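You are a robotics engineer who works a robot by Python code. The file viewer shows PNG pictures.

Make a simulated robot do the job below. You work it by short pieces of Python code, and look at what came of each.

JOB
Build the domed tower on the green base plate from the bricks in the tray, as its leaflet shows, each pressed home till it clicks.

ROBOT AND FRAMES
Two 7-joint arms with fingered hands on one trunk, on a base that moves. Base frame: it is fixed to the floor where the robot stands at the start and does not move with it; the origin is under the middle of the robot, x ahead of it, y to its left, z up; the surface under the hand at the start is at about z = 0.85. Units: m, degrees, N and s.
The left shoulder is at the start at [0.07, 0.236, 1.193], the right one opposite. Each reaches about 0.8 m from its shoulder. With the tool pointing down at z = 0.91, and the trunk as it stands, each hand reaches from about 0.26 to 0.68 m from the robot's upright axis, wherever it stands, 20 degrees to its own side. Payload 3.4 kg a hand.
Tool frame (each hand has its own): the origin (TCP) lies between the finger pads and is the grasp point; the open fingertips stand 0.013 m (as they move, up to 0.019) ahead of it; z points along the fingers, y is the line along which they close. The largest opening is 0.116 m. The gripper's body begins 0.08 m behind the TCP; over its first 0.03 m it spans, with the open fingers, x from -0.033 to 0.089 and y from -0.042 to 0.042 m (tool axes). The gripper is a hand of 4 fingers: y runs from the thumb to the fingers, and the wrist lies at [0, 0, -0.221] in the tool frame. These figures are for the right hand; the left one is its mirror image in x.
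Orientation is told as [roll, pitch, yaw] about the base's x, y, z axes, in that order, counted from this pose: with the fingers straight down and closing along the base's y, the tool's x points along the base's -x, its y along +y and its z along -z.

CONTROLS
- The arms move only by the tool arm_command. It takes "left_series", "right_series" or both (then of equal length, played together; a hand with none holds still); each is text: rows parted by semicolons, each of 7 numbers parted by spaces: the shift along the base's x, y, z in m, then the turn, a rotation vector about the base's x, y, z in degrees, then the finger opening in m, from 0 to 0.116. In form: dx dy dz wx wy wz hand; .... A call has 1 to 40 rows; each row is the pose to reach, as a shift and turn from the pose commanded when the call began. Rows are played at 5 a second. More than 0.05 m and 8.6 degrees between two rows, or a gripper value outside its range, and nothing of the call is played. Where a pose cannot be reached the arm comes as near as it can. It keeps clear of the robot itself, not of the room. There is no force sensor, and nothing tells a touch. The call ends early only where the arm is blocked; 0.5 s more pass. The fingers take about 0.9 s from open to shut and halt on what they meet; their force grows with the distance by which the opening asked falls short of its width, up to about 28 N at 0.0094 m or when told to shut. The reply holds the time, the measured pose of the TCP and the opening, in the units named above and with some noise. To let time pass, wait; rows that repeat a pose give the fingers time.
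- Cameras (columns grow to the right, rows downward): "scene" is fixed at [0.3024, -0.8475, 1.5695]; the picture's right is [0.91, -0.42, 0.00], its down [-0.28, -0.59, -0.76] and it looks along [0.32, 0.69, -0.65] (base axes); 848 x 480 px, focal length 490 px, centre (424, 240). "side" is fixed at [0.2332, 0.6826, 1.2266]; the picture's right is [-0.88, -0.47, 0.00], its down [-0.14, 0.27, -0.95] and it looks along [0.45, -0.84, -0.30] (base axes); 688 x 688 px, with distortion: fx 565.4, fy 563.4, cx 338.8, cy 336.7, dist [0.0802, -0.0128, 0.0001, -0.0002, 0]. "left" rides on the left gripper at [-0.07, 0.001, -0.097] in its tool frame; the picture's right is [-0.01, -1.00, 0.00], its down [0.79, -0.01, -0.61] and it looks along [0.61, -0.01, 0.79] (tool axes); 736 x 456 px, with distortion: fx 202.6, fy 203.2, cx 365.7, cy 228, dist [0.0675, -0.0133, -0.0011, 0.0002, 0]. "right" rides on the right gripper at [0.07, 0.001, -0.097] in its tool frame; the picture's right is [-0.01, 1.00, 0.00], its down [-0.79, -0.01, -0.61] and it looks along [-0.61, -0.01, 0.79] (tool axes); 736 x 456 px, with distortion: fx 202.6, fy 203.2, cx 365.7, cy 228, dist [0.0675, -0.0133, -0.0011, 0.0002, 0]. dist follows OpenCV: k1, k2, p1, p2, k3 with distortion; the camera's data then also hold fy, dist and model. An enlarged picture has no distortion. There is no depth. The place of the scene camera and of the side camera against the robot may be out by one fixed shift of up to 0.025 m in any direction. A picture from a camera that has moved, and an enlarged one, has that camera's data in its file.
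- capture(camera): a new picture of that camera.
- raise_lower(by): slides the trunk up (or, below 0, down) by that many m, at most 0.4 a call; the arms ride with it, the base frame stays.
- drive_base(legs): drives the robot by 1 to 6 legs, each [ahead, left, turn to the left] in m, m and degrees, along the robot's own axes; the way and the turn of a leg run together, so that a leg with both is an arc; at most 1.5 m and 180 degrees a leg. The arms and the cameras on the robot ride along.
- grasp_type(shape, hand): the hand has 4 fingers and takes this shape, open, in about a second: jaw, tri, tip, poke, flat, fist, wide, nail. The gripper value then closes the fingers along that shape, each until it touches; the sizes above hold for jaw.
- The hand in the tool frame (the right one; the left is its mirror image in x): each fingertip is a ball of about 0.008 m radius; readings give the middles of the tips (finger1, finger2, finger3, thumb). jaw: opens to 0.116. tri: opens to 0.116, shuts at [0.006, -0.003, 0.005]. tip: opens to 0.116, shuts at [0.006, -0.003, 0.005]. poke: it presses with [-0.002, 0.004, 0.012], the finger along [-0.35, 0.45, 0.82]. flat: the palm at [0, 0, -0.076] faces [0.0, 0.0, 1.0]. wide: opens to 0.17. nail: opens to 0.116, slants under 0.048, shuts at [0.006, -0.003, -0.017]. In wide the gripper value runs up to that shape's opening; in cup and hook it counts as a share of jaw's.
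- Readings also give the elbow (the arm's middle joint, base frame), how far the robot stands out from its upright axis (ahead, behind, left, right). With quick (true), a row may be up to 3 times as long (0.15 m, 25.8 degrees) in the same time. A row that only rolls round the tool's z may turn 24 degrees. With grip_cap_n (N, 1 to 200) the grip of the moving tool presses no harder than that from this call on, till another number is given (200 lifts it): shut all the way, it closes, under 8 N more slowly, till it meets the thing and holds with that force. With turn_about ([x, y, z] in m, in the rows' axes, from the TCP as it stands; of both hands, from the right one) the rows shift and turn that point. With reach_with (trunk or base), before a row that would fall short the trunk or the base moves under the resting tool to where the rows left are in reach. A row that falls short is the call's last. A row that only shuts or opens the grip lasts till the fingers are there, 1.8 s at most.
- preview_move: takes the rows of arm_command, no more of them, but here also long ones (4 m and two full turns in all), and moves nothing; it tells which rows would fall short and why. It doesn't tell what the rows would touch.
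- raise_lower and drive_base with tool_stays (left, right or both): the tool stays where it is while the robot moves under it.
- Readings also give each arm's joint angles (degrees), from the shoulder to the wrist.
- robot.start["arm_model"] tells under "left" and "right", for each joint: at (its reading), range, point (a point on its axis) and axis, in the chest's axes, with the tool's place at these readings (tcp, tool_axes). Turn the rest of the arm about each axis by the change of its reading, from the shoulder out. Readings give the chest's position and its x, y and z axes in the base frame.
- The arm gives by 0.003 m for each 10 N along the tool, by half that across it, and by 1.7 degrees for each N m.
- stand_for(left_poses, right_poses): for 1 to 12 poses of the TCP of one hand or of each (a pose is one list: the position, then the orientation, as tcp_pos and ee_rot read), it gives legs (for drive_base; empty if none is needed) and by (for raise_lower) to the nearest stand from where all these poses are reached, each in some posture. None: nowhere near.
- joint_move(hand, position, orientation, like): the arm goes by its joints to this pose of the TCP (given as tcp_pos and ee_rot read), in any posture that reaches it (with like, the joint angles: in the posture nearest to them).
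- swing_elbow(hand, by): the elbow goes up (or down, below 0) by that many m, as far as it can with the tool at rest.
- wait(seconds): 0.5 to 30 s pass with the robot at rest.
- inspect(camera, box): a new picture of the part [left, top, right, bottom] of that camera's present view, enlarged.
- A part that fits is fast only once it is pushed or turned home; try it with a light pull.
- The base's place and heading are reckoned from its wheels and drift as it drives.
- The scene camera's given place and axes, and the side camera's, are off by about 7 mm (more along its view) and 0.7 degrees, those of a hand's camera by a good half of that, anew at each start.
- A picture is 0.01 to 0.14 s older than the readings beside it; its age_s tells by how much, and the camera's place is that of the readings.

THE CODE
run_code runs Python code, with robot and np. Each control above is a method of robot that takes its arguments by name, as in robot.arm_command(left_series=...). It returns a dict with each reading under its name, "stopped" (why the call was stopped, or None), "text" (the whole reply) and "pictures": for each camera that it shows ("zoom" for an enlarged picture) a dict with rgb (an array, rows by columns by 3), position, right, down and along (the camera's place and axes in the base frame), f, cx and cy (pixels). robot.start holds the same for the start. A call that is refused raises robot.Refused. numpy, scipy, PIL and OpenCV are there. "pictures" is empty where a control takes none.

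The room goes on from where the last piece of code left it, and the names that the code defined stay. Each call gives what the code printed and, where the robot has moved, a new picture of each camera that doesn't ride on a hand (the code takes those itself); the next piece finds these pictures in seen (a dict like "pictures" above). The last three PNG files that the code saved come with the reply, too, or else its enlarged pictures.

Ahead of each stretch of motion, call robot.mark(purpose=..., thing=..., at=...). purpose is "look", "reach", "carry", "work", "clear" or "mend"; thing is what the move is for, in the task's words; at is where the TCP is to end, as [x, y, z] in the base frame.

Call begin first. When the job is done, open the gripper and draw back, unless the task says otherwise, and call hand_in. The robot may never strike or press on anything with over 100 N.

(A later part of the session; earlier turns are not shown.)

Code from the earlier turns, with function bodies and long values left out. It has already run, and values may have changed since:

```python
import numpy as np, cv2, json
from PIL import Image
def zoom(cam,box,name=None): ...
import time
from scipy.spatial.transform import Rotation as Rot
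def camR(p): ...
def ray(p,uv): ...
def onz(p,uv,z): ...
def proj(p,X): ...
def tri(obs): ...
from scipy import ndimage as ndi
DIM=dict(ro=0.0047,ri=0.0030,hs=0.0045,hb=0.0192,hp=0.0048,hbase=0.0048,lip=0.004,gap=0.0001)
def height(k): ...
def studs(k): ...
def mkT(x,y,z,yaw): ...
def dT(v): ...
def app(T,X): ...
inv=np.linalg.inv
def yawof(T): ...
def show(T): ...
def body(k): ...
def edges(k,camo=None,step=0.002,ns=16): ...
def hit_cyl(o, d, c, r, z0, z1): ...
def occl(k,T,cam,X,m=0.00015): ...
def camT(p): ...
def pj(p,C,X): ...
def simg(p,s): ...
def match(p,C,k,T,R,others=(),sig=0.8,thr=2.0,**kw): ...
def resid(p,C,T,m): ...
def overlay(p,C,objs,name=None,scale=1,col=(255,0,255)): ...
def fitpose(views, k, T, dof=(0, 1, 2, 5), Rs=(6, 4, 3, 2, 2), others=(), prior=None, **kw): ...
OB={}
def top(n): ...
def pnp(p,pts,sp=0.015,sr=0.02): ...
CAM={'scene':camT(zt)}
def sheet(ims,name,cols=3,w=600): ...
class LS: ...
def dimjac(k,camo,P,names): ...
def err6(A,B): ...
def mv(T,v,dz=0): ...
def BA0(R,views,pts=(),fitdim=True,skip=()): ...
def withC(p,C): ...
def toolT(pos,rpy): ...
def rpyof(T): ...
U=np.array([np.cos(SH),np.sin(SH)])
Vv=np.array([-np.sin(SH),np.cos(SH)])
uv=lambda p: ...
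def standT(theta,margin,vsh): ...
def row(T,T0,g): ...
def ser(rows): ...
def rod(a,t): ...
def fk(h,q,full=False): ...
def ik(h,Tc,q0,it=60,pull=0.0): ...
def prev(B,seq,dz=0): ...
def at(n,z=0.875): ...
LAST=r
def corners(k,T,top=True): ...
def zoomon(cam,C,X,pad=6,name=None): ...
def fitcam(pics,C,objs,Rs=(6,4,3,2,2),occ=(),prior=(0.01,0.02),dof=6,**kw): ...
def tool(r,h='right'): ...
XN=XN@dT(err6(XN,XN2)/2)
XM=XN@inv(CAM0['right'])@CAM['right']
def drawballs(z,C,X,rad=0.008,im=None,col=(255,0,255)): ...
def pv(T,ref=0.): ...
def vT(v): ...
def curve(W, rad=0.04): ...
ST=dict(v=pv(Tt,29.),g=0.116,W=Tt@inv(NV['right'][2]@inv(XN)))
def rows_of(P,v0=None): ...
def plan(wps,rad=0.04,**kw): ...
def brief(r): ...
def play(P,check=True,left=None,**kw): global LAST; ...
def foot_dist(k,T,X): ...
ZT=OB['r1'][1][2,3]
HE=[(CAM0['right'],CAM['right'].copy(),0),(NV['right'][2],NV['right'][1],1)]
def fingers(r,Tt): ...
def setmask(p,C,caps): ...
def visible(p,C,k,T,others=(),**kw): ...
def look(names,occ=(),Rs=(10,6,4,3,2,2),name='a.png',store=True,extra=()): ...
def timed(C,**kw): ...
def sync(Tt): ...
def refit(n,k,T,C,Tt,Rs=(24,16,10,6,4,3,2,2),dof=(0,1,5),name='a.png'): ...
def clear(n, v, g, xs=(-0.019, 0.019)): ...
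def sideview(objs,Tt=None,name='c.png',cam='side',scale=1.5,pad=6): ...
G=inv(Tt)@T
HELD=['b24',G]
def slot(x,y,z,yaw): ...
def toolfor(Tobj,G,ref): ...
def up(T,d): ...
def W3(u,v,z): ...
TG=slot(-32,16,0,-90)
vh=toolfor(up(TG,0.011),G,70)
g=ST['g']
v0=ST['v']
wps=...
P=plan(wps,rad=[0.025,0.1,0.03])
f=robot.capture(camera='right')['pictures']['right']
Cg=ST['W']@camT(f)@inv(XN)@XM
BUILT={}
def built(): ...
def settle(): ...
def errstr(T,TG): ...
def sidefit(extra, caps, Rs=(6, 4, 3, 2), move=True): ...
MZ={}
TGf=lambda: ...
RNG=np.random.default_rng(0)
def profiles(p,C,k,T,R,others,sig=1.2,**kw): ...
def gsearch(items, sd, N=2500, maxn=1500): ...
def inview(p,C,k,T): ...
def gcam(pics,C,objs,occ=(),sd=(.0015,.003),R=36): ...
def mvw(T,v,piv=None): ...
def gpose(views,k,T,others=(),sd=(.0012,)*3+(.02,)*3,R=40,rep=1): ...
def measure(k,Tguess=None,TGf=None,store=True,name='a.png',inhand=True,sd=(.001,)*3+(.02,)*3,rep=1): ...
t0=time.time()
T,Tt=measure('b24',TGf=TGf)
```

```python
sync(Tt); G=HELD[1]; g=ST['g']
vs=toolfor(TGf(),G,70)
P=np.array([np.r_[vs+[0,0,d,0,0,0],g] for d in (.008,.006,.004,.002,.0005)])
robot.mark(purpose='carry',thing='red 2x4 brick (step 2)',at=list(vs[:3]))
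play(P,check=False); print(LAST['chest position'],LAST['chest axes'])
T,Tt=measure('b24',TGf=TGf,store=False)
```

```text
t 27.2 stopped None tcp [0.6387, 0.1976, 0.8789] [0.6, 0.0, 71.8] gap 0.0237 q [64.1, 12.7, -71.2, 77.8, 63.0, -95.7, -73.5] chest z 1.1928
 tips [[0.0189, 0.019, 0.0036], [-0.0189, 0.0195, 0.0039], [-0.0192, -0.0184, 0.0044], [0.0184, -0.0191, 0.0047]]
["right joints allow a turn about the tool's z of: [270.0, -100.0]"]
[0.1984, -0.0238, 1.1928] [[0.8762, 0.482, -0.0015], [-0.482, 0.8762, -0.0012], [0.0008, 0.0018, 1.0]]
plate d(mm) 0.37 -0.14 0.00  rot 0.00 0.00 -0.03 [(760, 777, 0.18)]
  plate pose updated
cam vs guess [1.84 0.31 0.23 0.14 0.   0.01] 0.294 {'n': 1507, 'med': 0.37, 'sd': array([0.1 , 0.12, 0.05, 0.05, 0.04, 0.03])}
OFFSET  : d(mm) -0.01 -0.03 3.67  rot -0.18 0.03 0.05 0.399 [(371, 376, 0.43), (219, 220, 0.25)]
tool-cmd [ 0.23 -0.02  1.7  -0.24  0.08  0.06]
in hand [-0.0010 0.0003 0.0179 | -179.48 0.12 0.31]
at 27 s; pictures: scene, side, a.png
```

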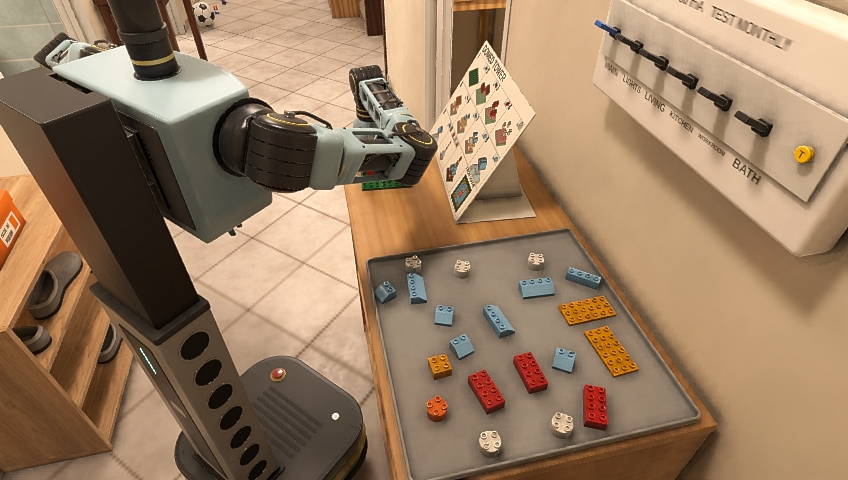

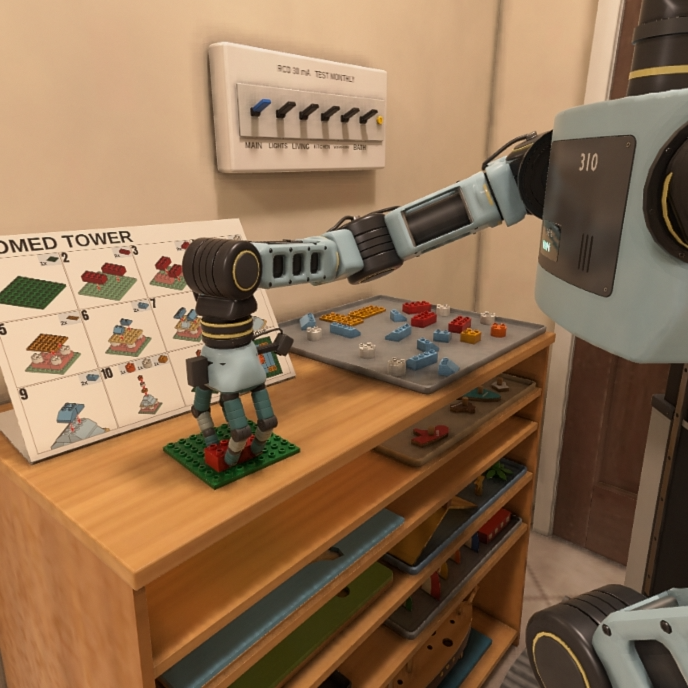

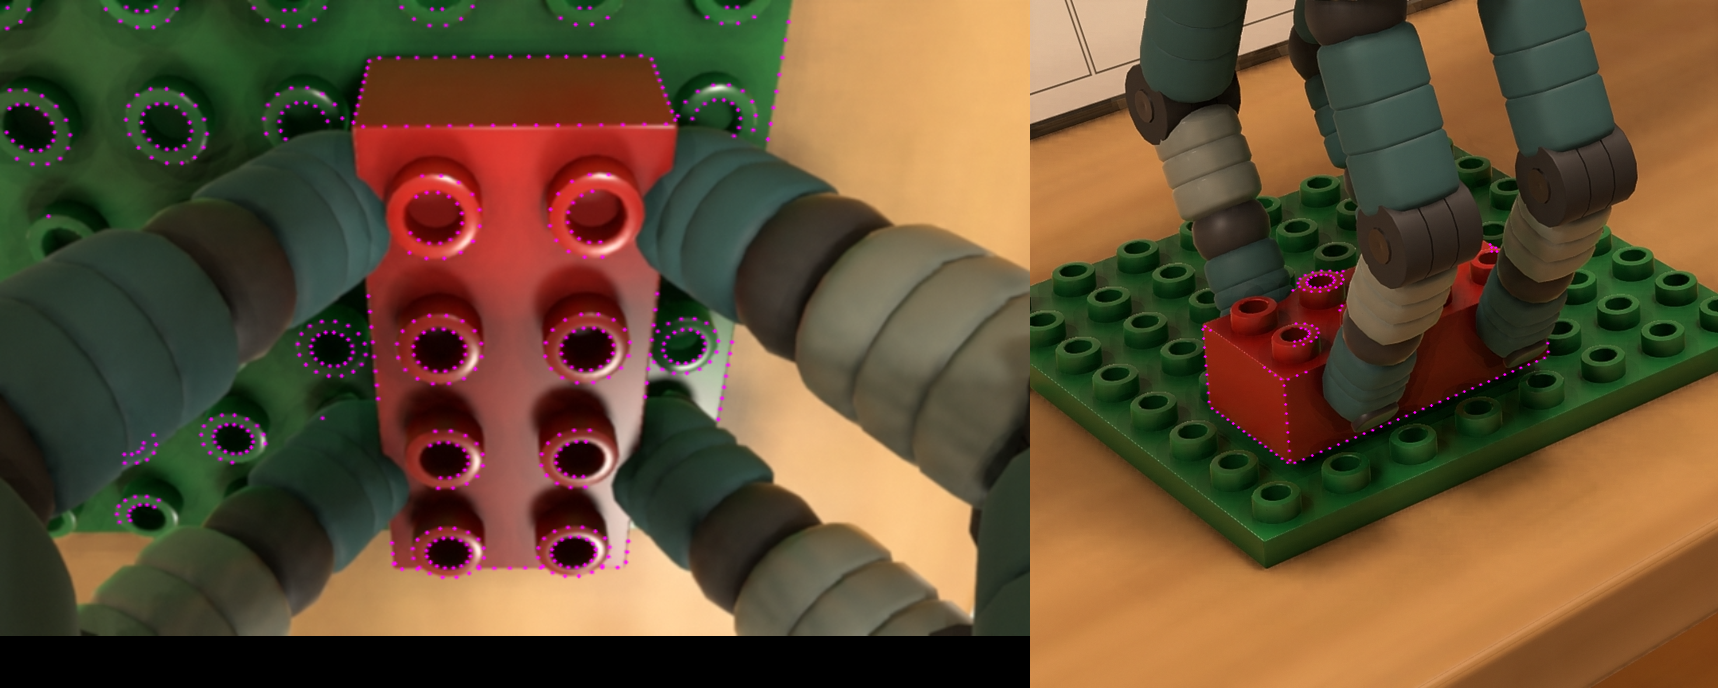

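```python
AX=np.array([0.195,-0.025])
def pushv(v,d,ff=0.4):
    r=v[:2]-AX; r=r/np.linalg.norm(r); w=np.array(v,float).copy(); w[2]-=d; w[:2]+=r*ff*d; return w
v0=ST['v'].copy()
robot.mark(purpose='work',thing='red 2x4 brick (step 2)',at=list(pushv(v0,.006)[:3]))
P=np.array([np.r_[pushv(v0,d),0.018] for d in (.001,.003,.005,.006)])
play(P,check=False,grip_cap_n=15); print(LAST['chest position'],LAST['chest axes'])
T,Tt=measure('b24',Tguess=up(TGf(),0.002),TGf=TGf,store=False,sd=(.0007,.0007,.002,.015,.015,.01))
print(app(inv(T),app(Tt,LAST['right_fingertips']))*1000)
```

```text
t 28.4 stopped None tcp [0.6408, 0.1963, 0.8771] [0.6, -0.1, 71.8] gap 0.0232 q [64.1, 12.2, -71.3, 76.6, 62.9, -95.3, -74.2] chest z 1.1929
 tips [[0.0187, 0.0178, 0.0037], [-0.0189, 0.0177, 0.0039], [-0.0188, -0.0165, 0.0037], [0.0187, -0.017, 0.0048]]
["right joints allow a turn about the tool's z of: [270.0, -100.0]"]
[0.1955, -0.0264, 1.1929] [[0.8763, 0.4818, 0.0008], [-0.4818, 0.8763, -0.0007], [-0.001, 0.0002, 1.0]]
plate d(mm) -0.03 0.04 0.00  rot 0.00 0.00 -0.00 [(762, 778, 0.18)]
cam vs guess [ 1.55  1.18  0.01  0.12 -0.02 -0.11] 0.336 {'n': 1466, 'med': 0.38, 'sd': array([0.1 , 0.12, 0.05, 0.05, 0.04, 0.03])}
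OFFSET  : d(mm) 0.02 0.02 3.25  rot -0.33 -0.14 0.02 0.403 [(343, 346, 0.44), (214, 214, 0.2)]
tool-cmd [-1.6  -0.88  6.22 -0.18 -0.01  0.13]
in hand [-0.0007 0.0005 0.0168 | -179.24 0.35 0.42]
[[ 19.6195 -16.9969  13.2077]
 [-17.9808 -17.1695  13.2404]
 [-18.1279  17.0299  12.9872]
 [ 19.36    17.7845  11.6474]]
at 28 s; pictures: scene, side, a.png
```

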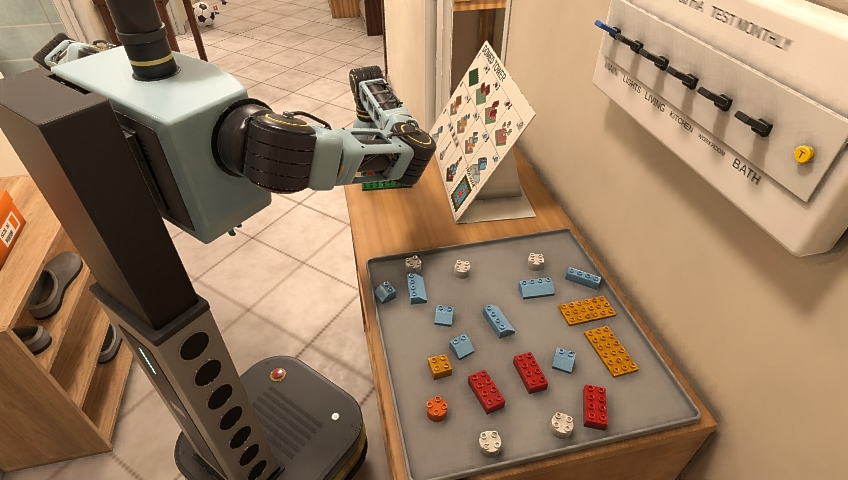

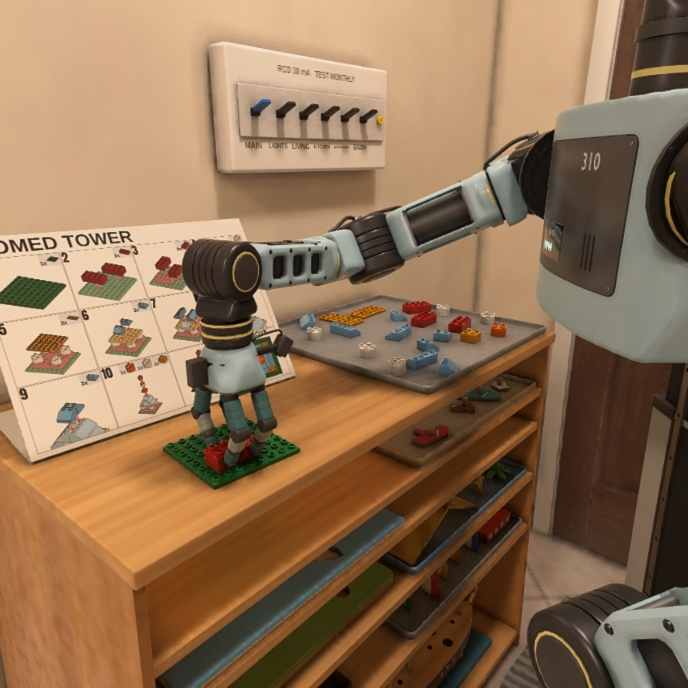

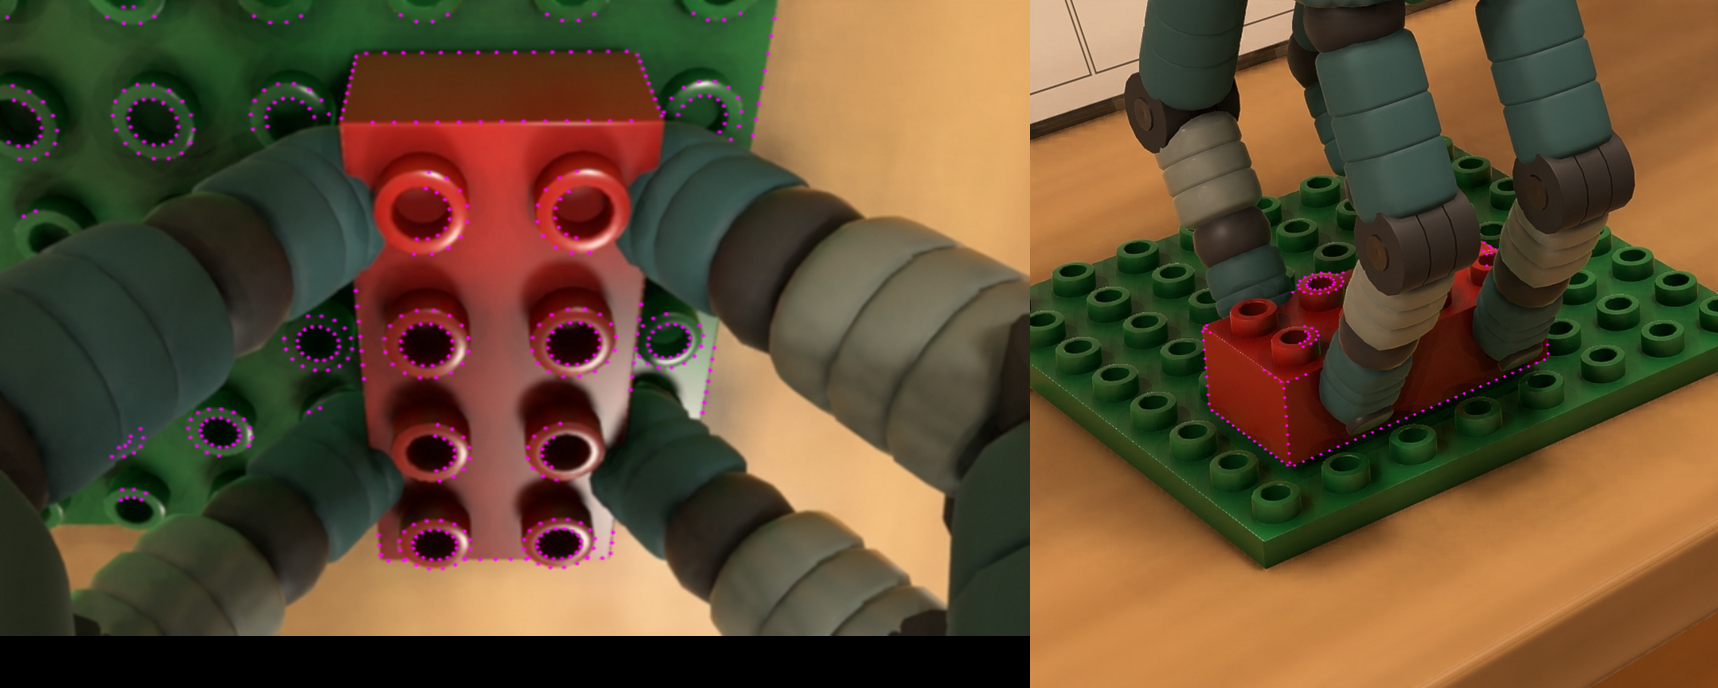

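```python
P=np.array([np.r_[pushv(v0,d),0.018] for d in (.008,.010,.011)])
play(P,check=False); print(LAST['chest position'],LAST['chest axes'])
T,Tt=measure('b24',Tguess=up(TGf(),0.0016),TGf=TGf,store=False,sd=(.0007,.0007,.002,.015,.015,.01))
print(app(inv(T),app(Tt,LAST['right_fingertips']))*1000)
```

```text
t 29.2 stopped None tcp [0.6403, 0.1974, 0.8742] [0.6, -0.2, 71.8] gap 0.0233 q [63.9, 12.0, -71.4, 75.9, 62.8, -94.7, -74.6] chest z 1.1928
 tips [[0.0187, 0.0178, 0.0037], [-0.0189, 0.0177, 0.0039], [-0.0188, -0.0165, 0.0037], [0.0187, -0.017, 0.0048]]
["right joints allow a turn about the tool's z of: [270.0, -100.0]"]
[0.1952, -0.0263, 1.1928] [[0.8762, 0.482, 0.001], [-0.482, 0.8762, -0.0009], [-0.0013, 0.0003, 1.0]]
plate d(mm) 0.36 1.17 0.00  rot 0.00 0.00 0.04 [(750, 770, 0.18)]
  plate pose updated
cam vs guess [ 2.44  0.54 -0.2   0.14 -0.1   0.01] 0.26 {'n': 1454, 'med': 0.39, 'sd': array([0.1 , 0.12, 0.05, 0.05, 0.04, 0.03])}
OFFSET  : d(mm) 0.04 0.05 0.26  rot -0.16 -0.05 0.16 0.369 [(341, 346, 0.48), (140, 141, 0.32)]
tool-cmd [-2.59 -0.87  7.96 -0.15 -0.06  0.16]
in hand [-0.0008 0.0006 0.0165 | -179.31 0.25 0.27]
[[ 19.5945 -16.9767  12.9695]
 [-18.006  -17.0556  12.9328]
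 [-18.0675  17.1444  12.7194]
 [ 19.4246  17.8071  11.4494]]
at 29 s; pictures: scene, side, a.png
```

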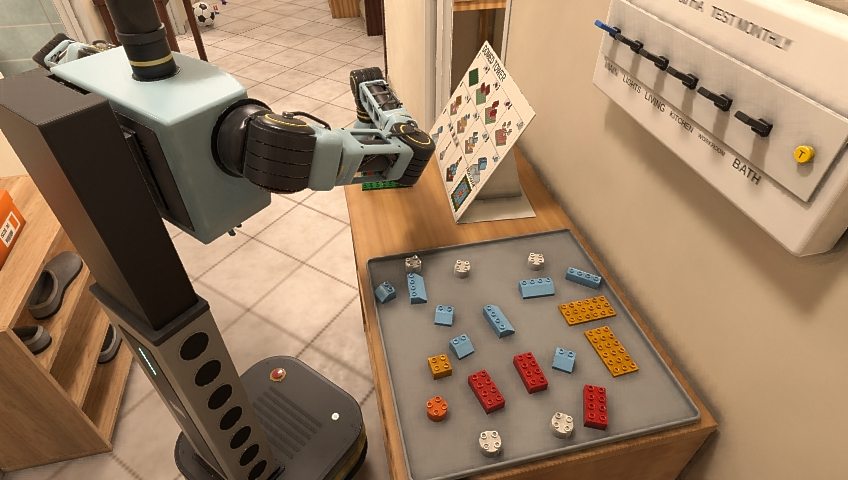

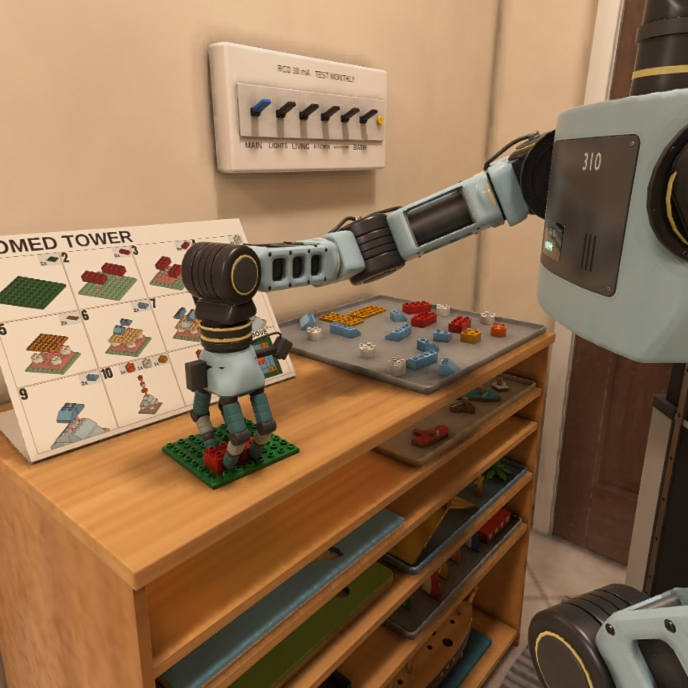

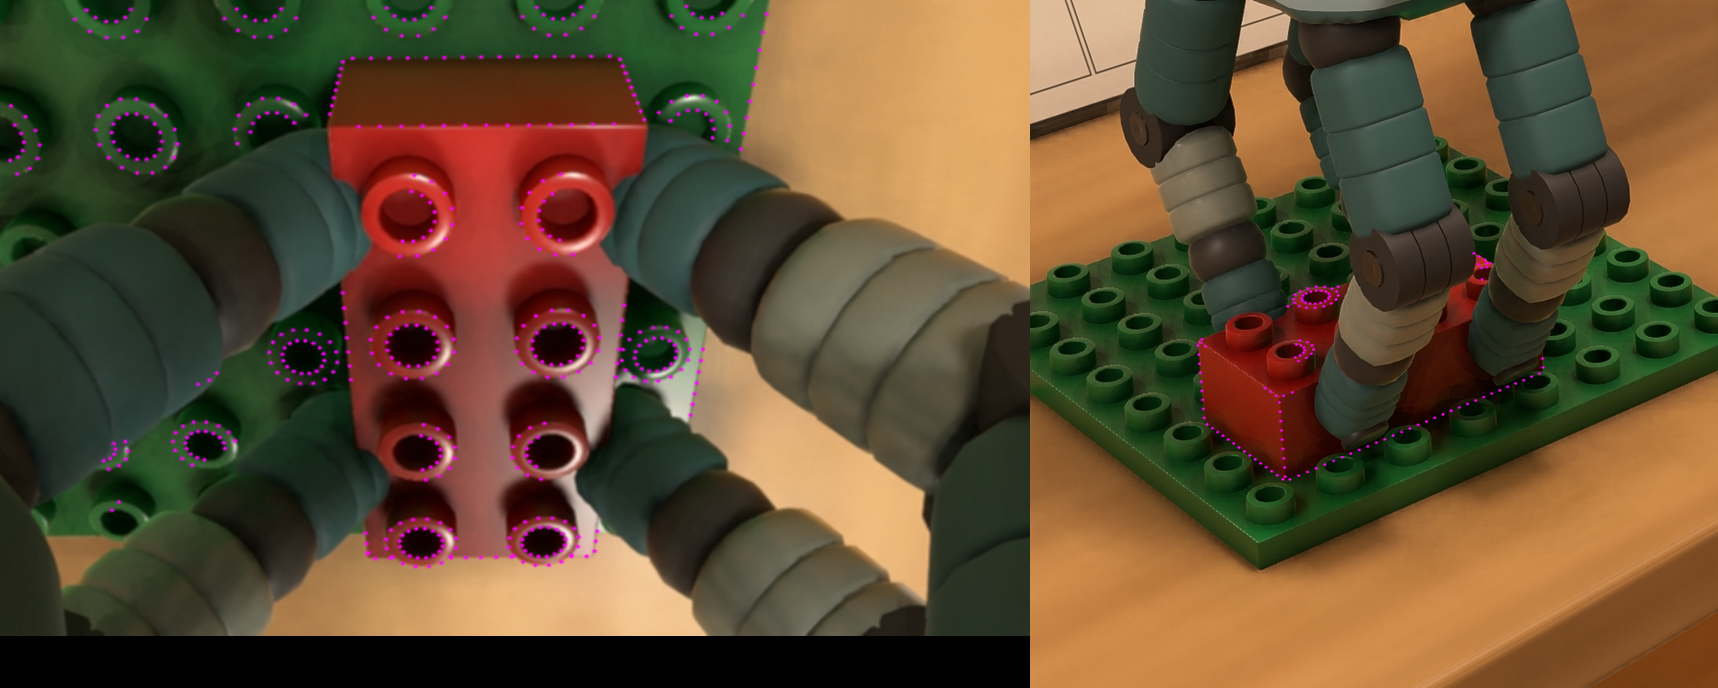

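```python
vn=pv(Tt,70); vn[3:]=ST['v'][3:]; va=ST['v'].copy()
robot.mark(purpose='work',thing='red 2x4 brick (step 2), light pull',at=list(vn[:3]+[0,0,.004]))
P=np.array([np.r_[va+(vn-va)*s,0.018] for s in (.3,.7,1)]+[np.r_[vn+[0,0,d,0,0,0],0.018] for d in (.002,.0035)])
play(P,check=False); settle()
z=zoomon('side',CAM['side'],corners(*OB['base']),pad=2); caps=fingers(LAST,vT(ST['v'])); setmask(z,CAM['side'],caps)
Tb1=up(TGf(),.002)
B,s=gpose([(z,CAM['side'])],'base',OB['base'][1],[('b24',Tb1)],sd=(.0005,.0005,.001,.015,.015,.005),R=24)
B,i=fitpose([(z,CAM['side'])],'base',B,dof=range(6),Rs=(3,2,2),others=[('b24',Tb1)],prior=[.001,.001,.003,.05,.05,.05]); print('plate',errstr(B,OB['base'][1]),i)
Tr=B@inv(OB['base'][1])@TGf(); Tr2,i=fitpose([(z,CAM['side'])],'b24',Tr,dof=(2,),Rs=(8,5,3,2),others=[('base',B)]); print('brick on plate',errstr(Tr2,Tr),i,'lifted',errstr(Tr2,TGf()))
Image.fromarray(cv2.resize(z['rgb'],None,fx=1.5,fy=1.5,interpolation=cv2.INTER_CUBIC)).save('a.png')
```

```text
t 30.6 stopped None tcp [0.6425, 0.1964, 0.8769] [0.6, 0.0, 71.8] gap 0.0232 q [64.0, 12.5, -71.2, 77.3, 62.9, -95.5, -73.8] chest z 1.1921
 tips [[0.0187, 0.0178, 0.0037], [-0.0189, 0.0177, 0.0039], [-0.0188, -0.0165, 0.0037], [0.0187, -0.017, 0.0048]]
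["right joints allow a turn about the tool's z of: [270.0, -100.0]"]
plate d(mm) 0.28 0.29 2.24  rot -0.03 -0.05 -0.01 [(1193, 1212, 0.2)]
brick on plate d(mm) 0.00 0.00 0.25  rot 0.00 0.00 0.00 [(107, 108, 0.3)] lifted d(mm) 0.28 0.30 2.45  rot -0.03 -0.05 -0.01
at 31 s; pictures: scene, side, a.png
```

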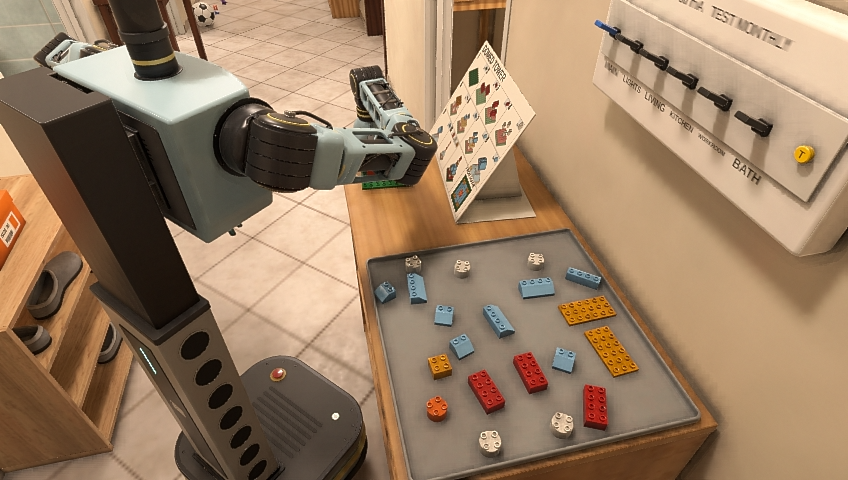

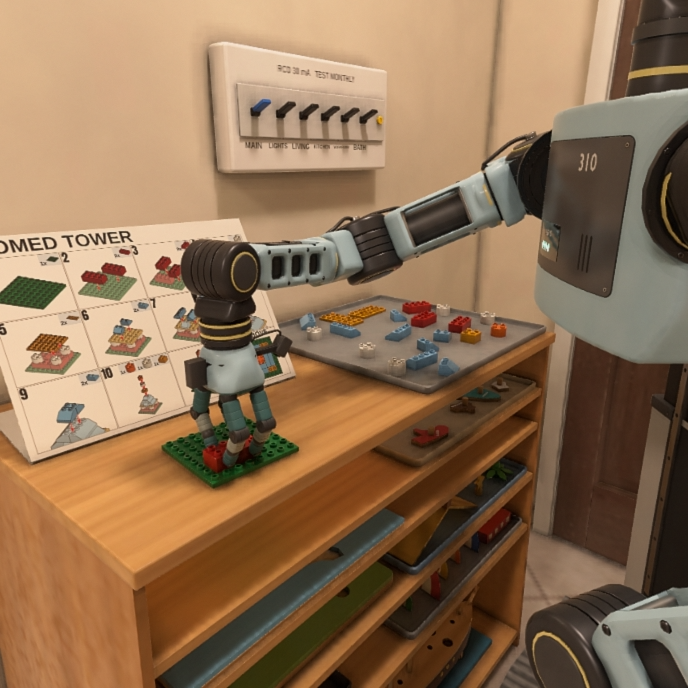

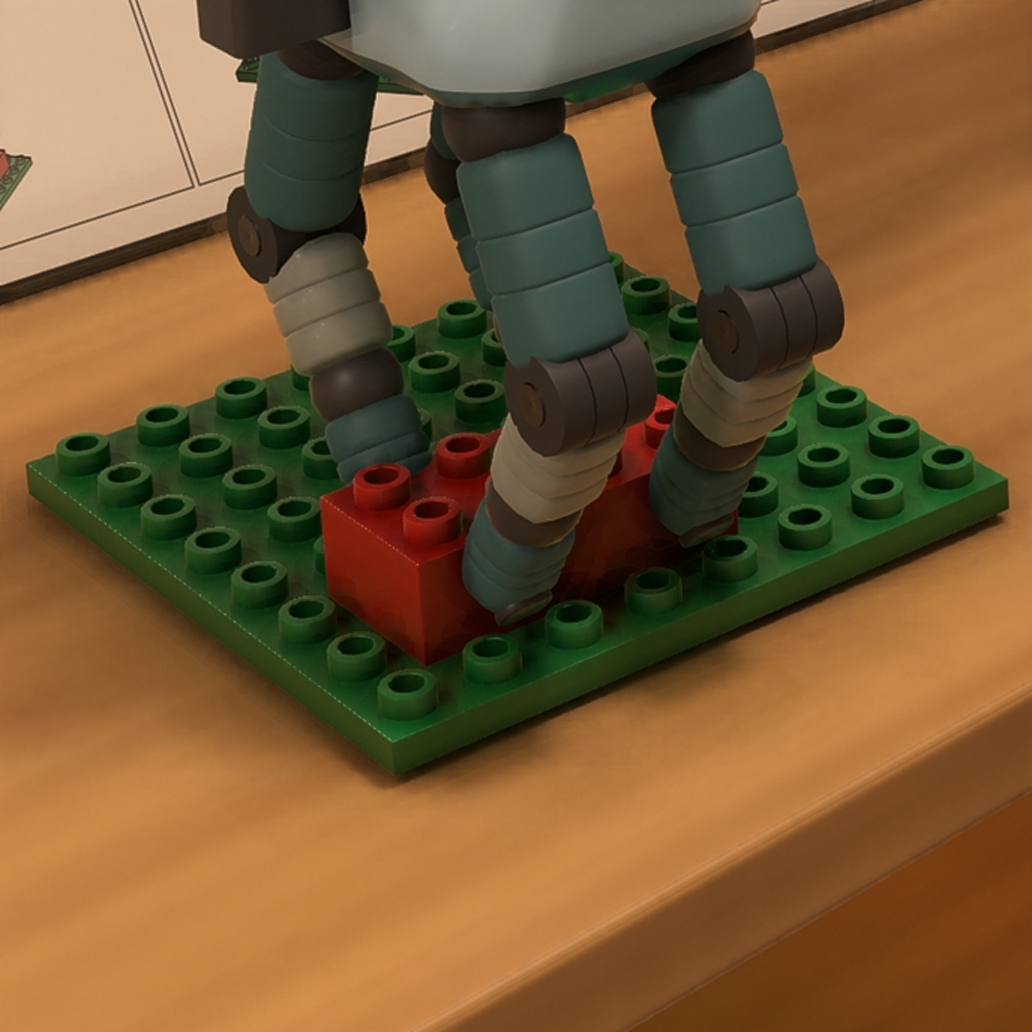

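```python
def calib():
    global XM
    ls=LS(); ls.var('W',6); ls.var('X',6); W0=ST['W'].copy(); X0=XM.copy(); piv=mkT(.68,-.1,.9,0)
    Wf=lambda w:piv@dT(w)@inv(piv)@W0
    for Cn,C,s in HE:
        if s==1: ls.add(lambda w,x,Cn=Cn,C=C:err6(C,Wf(w)@Cn@inv(XN)@X0@dT(x))/np.array([.0005]*3+[.002]*3),['W','X'],c=2.)
    ls.add(lambda x:err6(XM_P,X0@dT(x))/np.array([.001]*3+[.003]*3),['X']); ls.add(lambda w:w/0.02,['W']); ls.solve(5)
    ST['W']=Wf(ls.x['W']); XM=X0@dT(ls.x['X']); print('W',show(ST['W']),'XM',show(XM))
    print(np.array([err6(C,ST['W']@Cn@inv(XN)@XM)*[1e3,1e3,1e3,57,57,57] for Cn,C,s in HE if s==1]).round(1)[-8:])
XM_P=XM.copy(); calib()
BUILT['A']=('b24',mkT(-.032,.016,DIM['hbase'],-90))
def now():
    f=settle(); return ST['W']@camT(f)@inv(XN)
Tn=now(); sync(Tn); v0=ST['v'].copy(); v0[2]-=0.0024
T=OB['r4'][1]; gp=np.r_[T[:2,3],ZT+0.0143,0,0,yawof(T)+180]; print(gp,clear('r4',gp,0.044))
Prel=np.array([np.r_[v0,0.018],np.r_[v0,0.018],np.r_[v0,0.038]])
def via(a,b,zs,g,u=0.66):
    # waypoints between plate and tray that keep in front of the leaflet and away from the shoulder
    t,p=(a,b) if uv(a)[1]<uv(b)[1] else (b,a); ut,vt=uv(t)
    pts=[W3(u,0.08,zs)]
    if vt<-0.2: pts=[W3(max(0.72,min(ut,0.78)),-0.12,zs)]+pts
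    if t is b: pts=pts[::-1]
    L=np.r_[0,np.cumsum([np.linalg.norm((q-p_)[:2]) for p_,q in zip([a[:3]]+pts,pts+[b[:3]])])]
    return [np.r_[q,a[3:6]+(b[3:6]-a[3:6])*l/L[-1],g] for q,l in zip(pts,L[1:-1])]
def planfrom(v,g,wps,rad,**kw): return timed(curve([np.r_[v,g]]+[np.array(w,float) for w in wps],rad),**kw)
vi=via(v0,gp,0.93,0.044)
Pm=planfrom(v0,0.038,[np.r_[v0[:2],0.925,v0[3:],0.038]]+vi+[np.r_[gp[:2],0.925,gp[3:],0.044],np.r_[gp+[0,0,.022,0,0,0],0.044]],rad=[.02]+[.1]*len(vi)+[.025])
print(len(Pm)); print(robot.preview_move(right_series=ser(rows_of(np.r_[Prel,Pm])))['text'])
```

```text
W [-0.0070 0.0001 0.0008 | -0.00 0.07 0.16] XM [0.0684 -0.0012 -0.0922 | -37.49 -0.22 90.68]
[[ 0.1 -0.4 -0.1  0.  -0.  -0.1]
 [-0.6 -0.1  0.3  0.1  0.   0. ]
 [-0.2  0.5 -0.2 -0.1  0.2 -0.2]
 [ 0.9 -0.1 -0.1  0.  -0.   0.1]
 [ 0.5  0.3  0.2  0.  -0.1 -0.1]
 [-0.5 -0.3 -0.3 -0.1  0.1  0.1]]
[ 0.6996 -0.5893  0.8698  0.      0.     51.6288] [(0.0036, 'w5'), (0.024, 'r3')]
22
every row is in reach
right fingertips at the last pose, as now bent (base frame): [[0.677, -0.595, 0.888], [0.701, -0.565, 0.888], [0.728, -0.587, 0.888], [0.705, -0.616, 0.888]]
at 31 s; pictures: scene, side
```

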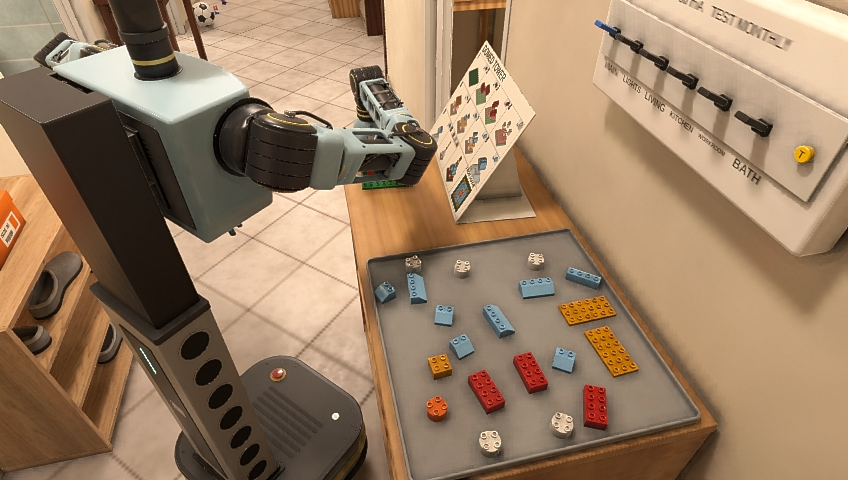

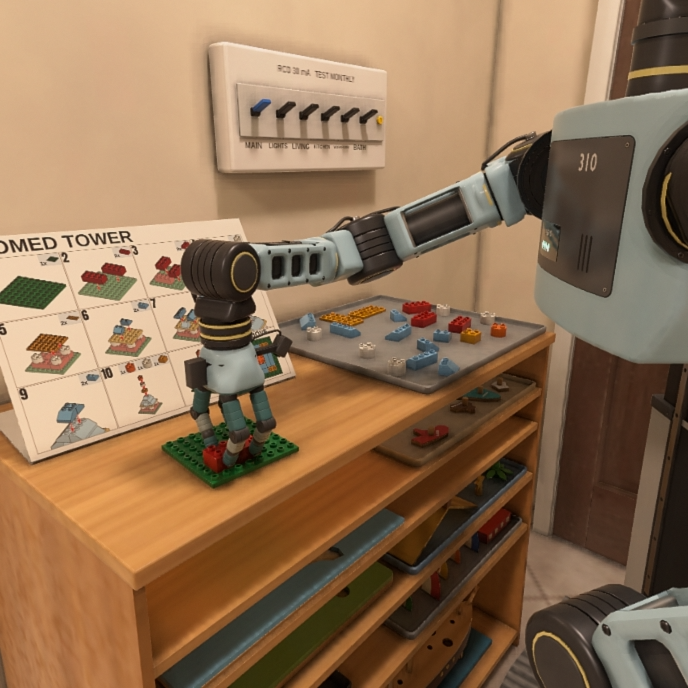

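```python
robot.mark(purpose='clear',thing='red 2x4 brick (step 2)',at=list(v0[:3]))
play(Prel,check=False)
Pm=planfrom(v0,0.038,[np.r_[v0[:2],0.925,v0[3:],0.038]]+vi+[np.r_[gp[:2],0.93,gp[3:],0.042],np.r_[gp+[0,0,.03,0,0,0],0.042]],rad=[.02]+[.1]*len(vi)+[.02])
robot.mark(purpose='reach',thing='red 2x4 brick (step 2)',at=list(gp[:3]))
play(Pm,check=False)
def look(names,name='a.png',store=True,ref=(),gs=True):
    f=settle(); Cn=camT(f); Cg=ST['W']@Cn@inv(XN)@XM
    Z=[zoomon('right',Cg,corners(*OB[n])) for n in names]; Z=[z for z in Z if z is not None]
    caps=fingers(LAST,Cg@inv(XM))
    for z in Z: setmask(z,Cg,caps)
    ob=[tuple(OB[n]) for n in OB if n!='base']
    C,s=gcam(Z,Cg,ob,sd=(.0012,.003))
    C,i=fitcam(Z,C,ob,Rs=(4,3,2,2),prior=(0.002,0.004))
    if store: HE.append((Cn,C,1))
    Tt=C@inv(XM); print('cam vs guess',(err6(Cg,C)*[1e3,1e3,1e3,57,57,57]).round(2),round(s,3),i); print('tool-cmd',((pv(Tt,ST['v'][5])-ST['v'])*[1e3,1e3,1e3,1,1,1]).round(2))
    if name: sheet([overlay(z,C,ob) for z in Z],name,3 if len(Z)>4 else 2,600 if len(Z)>4 else 736)
    return Z,C,Cn,Tt
def near(n,m=4):
    return sorted([a for a in OB if a!='base'],key=lambda a:np.linalg.norm(OB[a][1][:2,3]-(OB[n][1][:2,3] if isinstance(n,str) else n[:2])))[:m]
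def checkbuilt(names=None,name='b.png'):
    settle(); caps=fingers(LAST,now()); ob=built()
    z=zoomon('side',CAM['side'],corners(*ob[0]),pad=2); setmask(z,CAM['side'],caps)
    B,s=gpose([(z,CAM['side'])],'base',ob[0][1],ob[1:],sd=(.001,.001,1e-6,1e-6,1e-6,.01),R=24)
    B,i=fitpose([(z,CAM['side'])],'base',B,Rs=(3,2,2),others=ob[1:]); print('plate',errstr(B,ob[0][1]),i); OB['base'][1]=mkT(B[0,3],B[1,3],ob[0][1][2,3],yawof(B)); ob=built()
    for j,n in enumerate(BUILT):
        if names is not None and n not in names: continue
        k,T=ob[j+1]; oth=ob[:j+1]+ob[j+2:]; zs=zoomon('side',CAM['side'],corners(k,T)); setmask(zs,CAM['side'],caps)
        T1,s=gpose([(zs,CAM['side'])],k,T,oth,sd=(1e-6,1e-6,.002,1e-6,1e-6,1e-6))
        T1,i=fitpose([(zs,CAM['side'])],k,T1,dof=(2,),Rs=(3,2,2),others=oth,step=0.001); print(n,'height error mm %.2f'%((T1[2,3]-T[2,3])*1000),round(s,2),i)
    if name:
        z=zoomon('side',CAM['side'],np.concatenate([corners(*o) for o in ob]),pad=2); Image.fromarray(cv2.resize(z['rgb'],None,fx=1.3,fy=1.3,interpolation=cv2.INTER_CUBIC)).save(name)
Z,C,Cn,Tt=look(near('r4')); checkbuilt()
```

```text
t 32.0 stopped None tcp [0.6425, 0.1974, 0.8745] [0.6, 0.0, 71.8] gap 0.0396 q [63.8, 12.5, -71.3, 77.3, 62.7, -95.3, -73.8] chest z 1.1922
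 tips [[0.019, 0.0266, 0.0035], [-0.019, 0.0273, 0.0045], [-0.0185, -0.0273, 0.0044], [0.0179, -0.0272, 0.004]]
["right joints allow a turn about the tool's z of: [270.0, -100.0]"]
t 37.5 stopped None tcp [0.7035, -0.5908, 0.9014] [0.0, 0.0, 51.5] gap 0.0438 q [52.2, 110.7, -88.8, 65.5, 118.2, -65.3, -164.1] chest z 1.1939
 tips [[0.0189, 0.029, 0.0044], [-0.0195, 0.0288, 0.004], [-0.019, -0.0286, 0.0044], [0.0181, -0.0285, 0.004]]
["right joints allow a turn about the tool's z of: [350.0, -10.0]"]
cam vs guess [ 0.87 -0.37 -0.78 -0.04 -0.05 -0.08] 0.394 {'n': 866, 'med': 0.38, 'sd': array([0.15, 0.1 , 0.06, 0.03, 0.06, 0.04])}
tool-cmd [-0.29  0.13  0.98  0.07  0.07  0.1 ]
plate d(mm) 0.13 -0.05 -0.06  rot 0.00 -0.00 -0.06 [(1791, 1811, 0.14)]
A height error mm 0.13 0.37 [(455, 455, 0.21)]
at 38 s; pictures: scene, side, a.png, b.png
```

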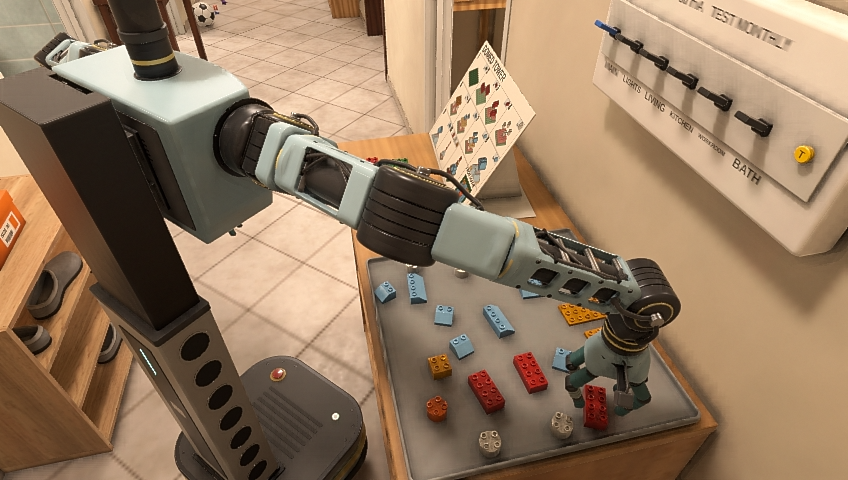

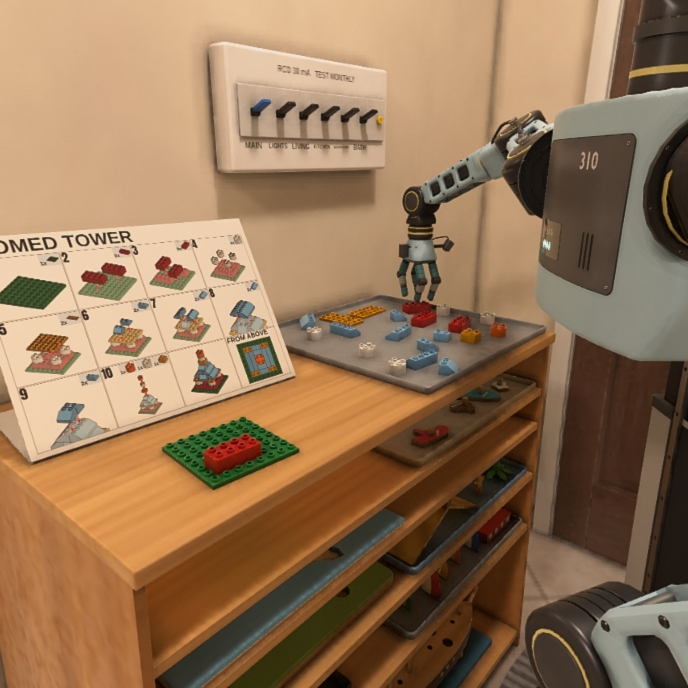

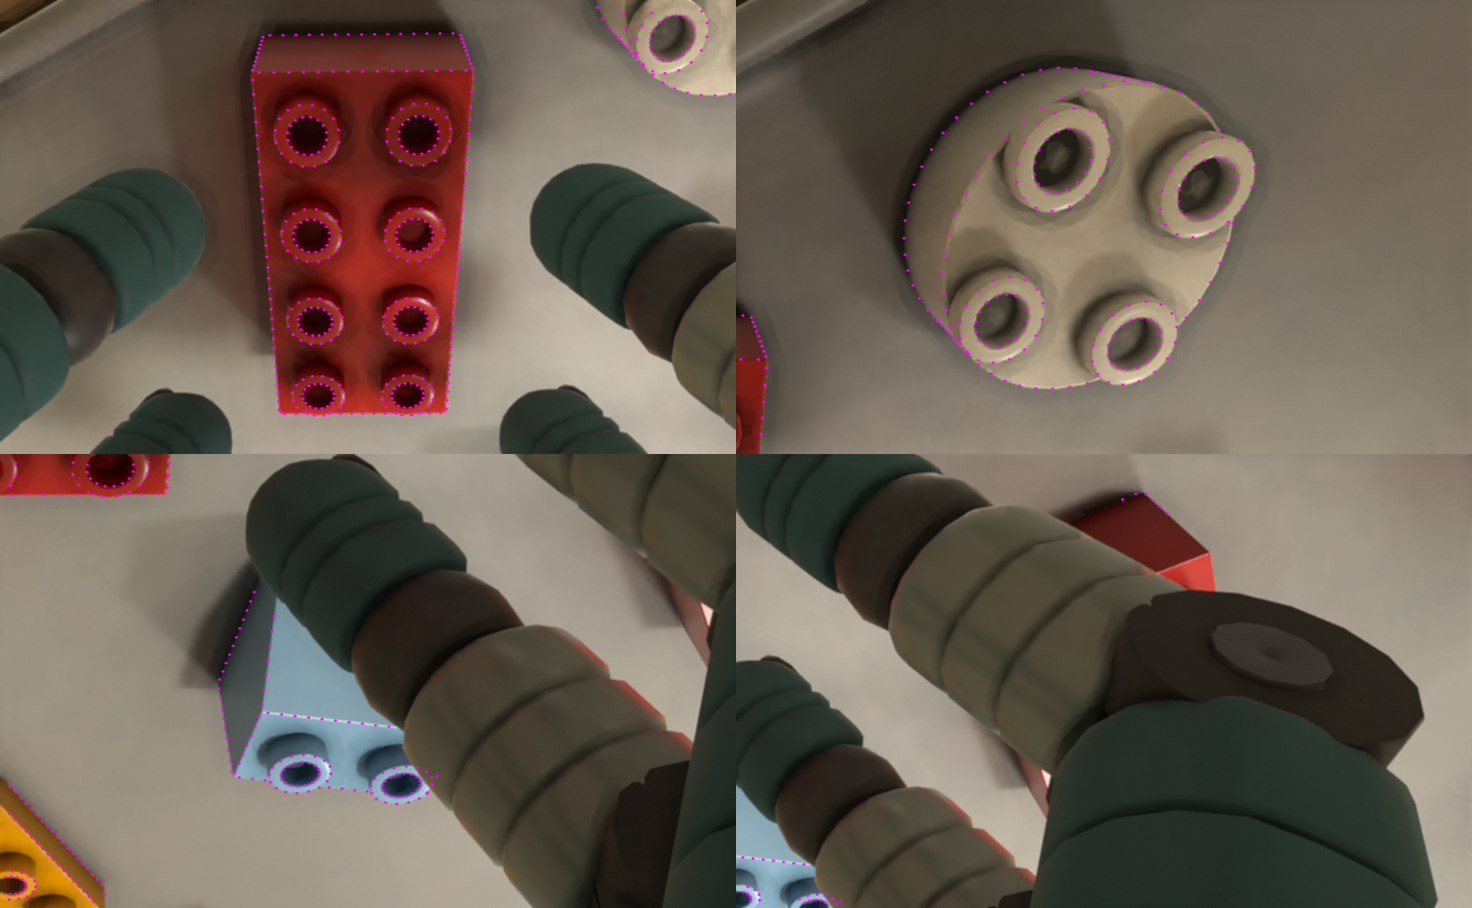

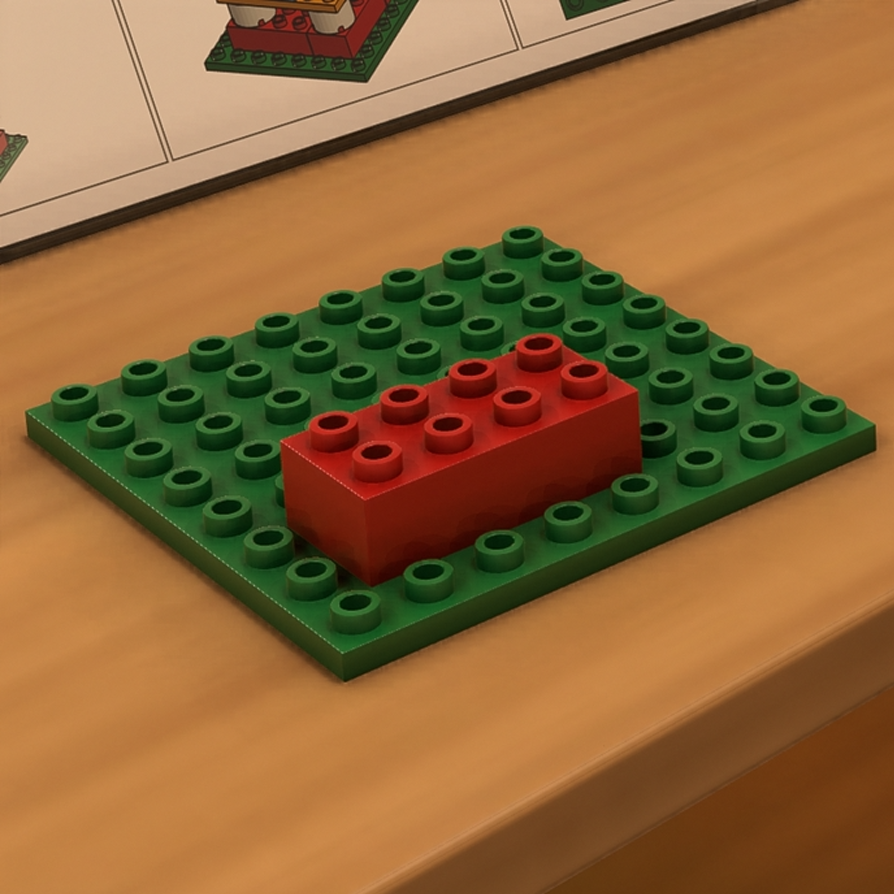

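```python
def descend(gp,g=None):
    g=ST['g'] if g is None else g
    P=plan([np.r_[gp[:2],(ST['v'][2]*2+gp[2])/3,gp[3:],g],np.r_[gp,g]],v=0.012,ramp=(2,2),rad=0.005); P[:,6]=g
    play(P,check=False)
def grip(n,gc,cap,name='a.png',sd=(.001,.001,.0008,.02,.02,.03)):
    global HELD
    play([np.r_[ST['v'],gc]],check=False,grip_cap_n=cap)
    k,T0=OB.pop(n); HELD=[k,None,n,T0]
    return regrip(T0,name,sd)
def regrip(T0,name='a.png',sd=(.001,.001,.0008,.02,.02,.03),rep=1):
    k=HELD[0]; f=settle(); C=ST['W']@camT(f)@inv(XN)@XM; Tt=C@inv(XM)
    z=zoomon('right',C,corners(k,T0),pad=10); setmask(z,C,fingers(LAST,Tt))
    T,s=gpose([(z,C)],k,T0,sd=sd,rep=rep); T,i=fitpose([(z,C)],k,T,dof=range(6),Rs=(4,3,2,2),step=0.001,prior=[.003]*3+[.1]*3)
    HELD[1]=inv(Tt)@T; print('moved',errstr(T,T0),round(s,3),i); print('in hand',show(HELD[1]),'tool-cmd',((pv(Tt,ST['v'][5])-ST['v'])*[1e3,1e3,1e3,1,1,1]).round(2))
    print((app(inv(HELD[1]),LAST['right_fingertips'])*1000).round(1).tolist())
    if name: overlay(z,C,[(k,T)],name,scale=1.3)
    return T,Tt
sync(Tt); gp[2]=ZT+0.0150
descend(gp); T,Tt=grip('r4',0.022,5)
```

```text
t 38.9 stopped None tcp [0.7045, -0.5918, 0.8695] [0.1, 0.0, 50.9] gap 0.0438 q [52.8, 107.2, -94.1, 62.8, 120.9, -61.3, -165.2] chest z 1.1939
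 tips [[0.0189, 0.029, 0.0044], [-0.0195, 0.0288, 0.004], [-0.019, -0.0286, 0.0044], [0.0181, -0.0285, 0.004]]
["right joints allow a turn about the tool's z of: [350.0, -10.0]"]
t 40.6 stopped None tcp [0.703, -0.5909, 0.8736] [-0.1, 0.1, 51.0] gap 0.0254 q [52.7, 107.6, -93.6, 63.0, 120.6, -61.5, -165.1] chest z 1.194
 tips [[0.0195, 0.0193, 0.0041], [-0.0192, 0.0181, 0.0051], [-0.0189, -0.0206, 0.0038], [0.0182, -0.0199, 0.0036]]
["right joints allow a turn about the tool's z of: [350.0, -10.0]"]
moved d(mm) 1.45 0.76 -0.44  rot 0.06 -0.18 -0.47 0.364 [(383, 385, 0.35)]
in hand [-0.0004 -0.0007 0.0180 | -179.89 -0.06 0.07] tool-cmd [ 0.79  0.34  2.55 -0.03 -0.06 -0.4 ]
[[19.9, -19.9, 13.9], [-18.8, -18.8, 12.9], [-18.5, 19.9, 14.1], [18.6, 19.3, 14.4]]
at 41 s; pictures: scene, side, a.png
```

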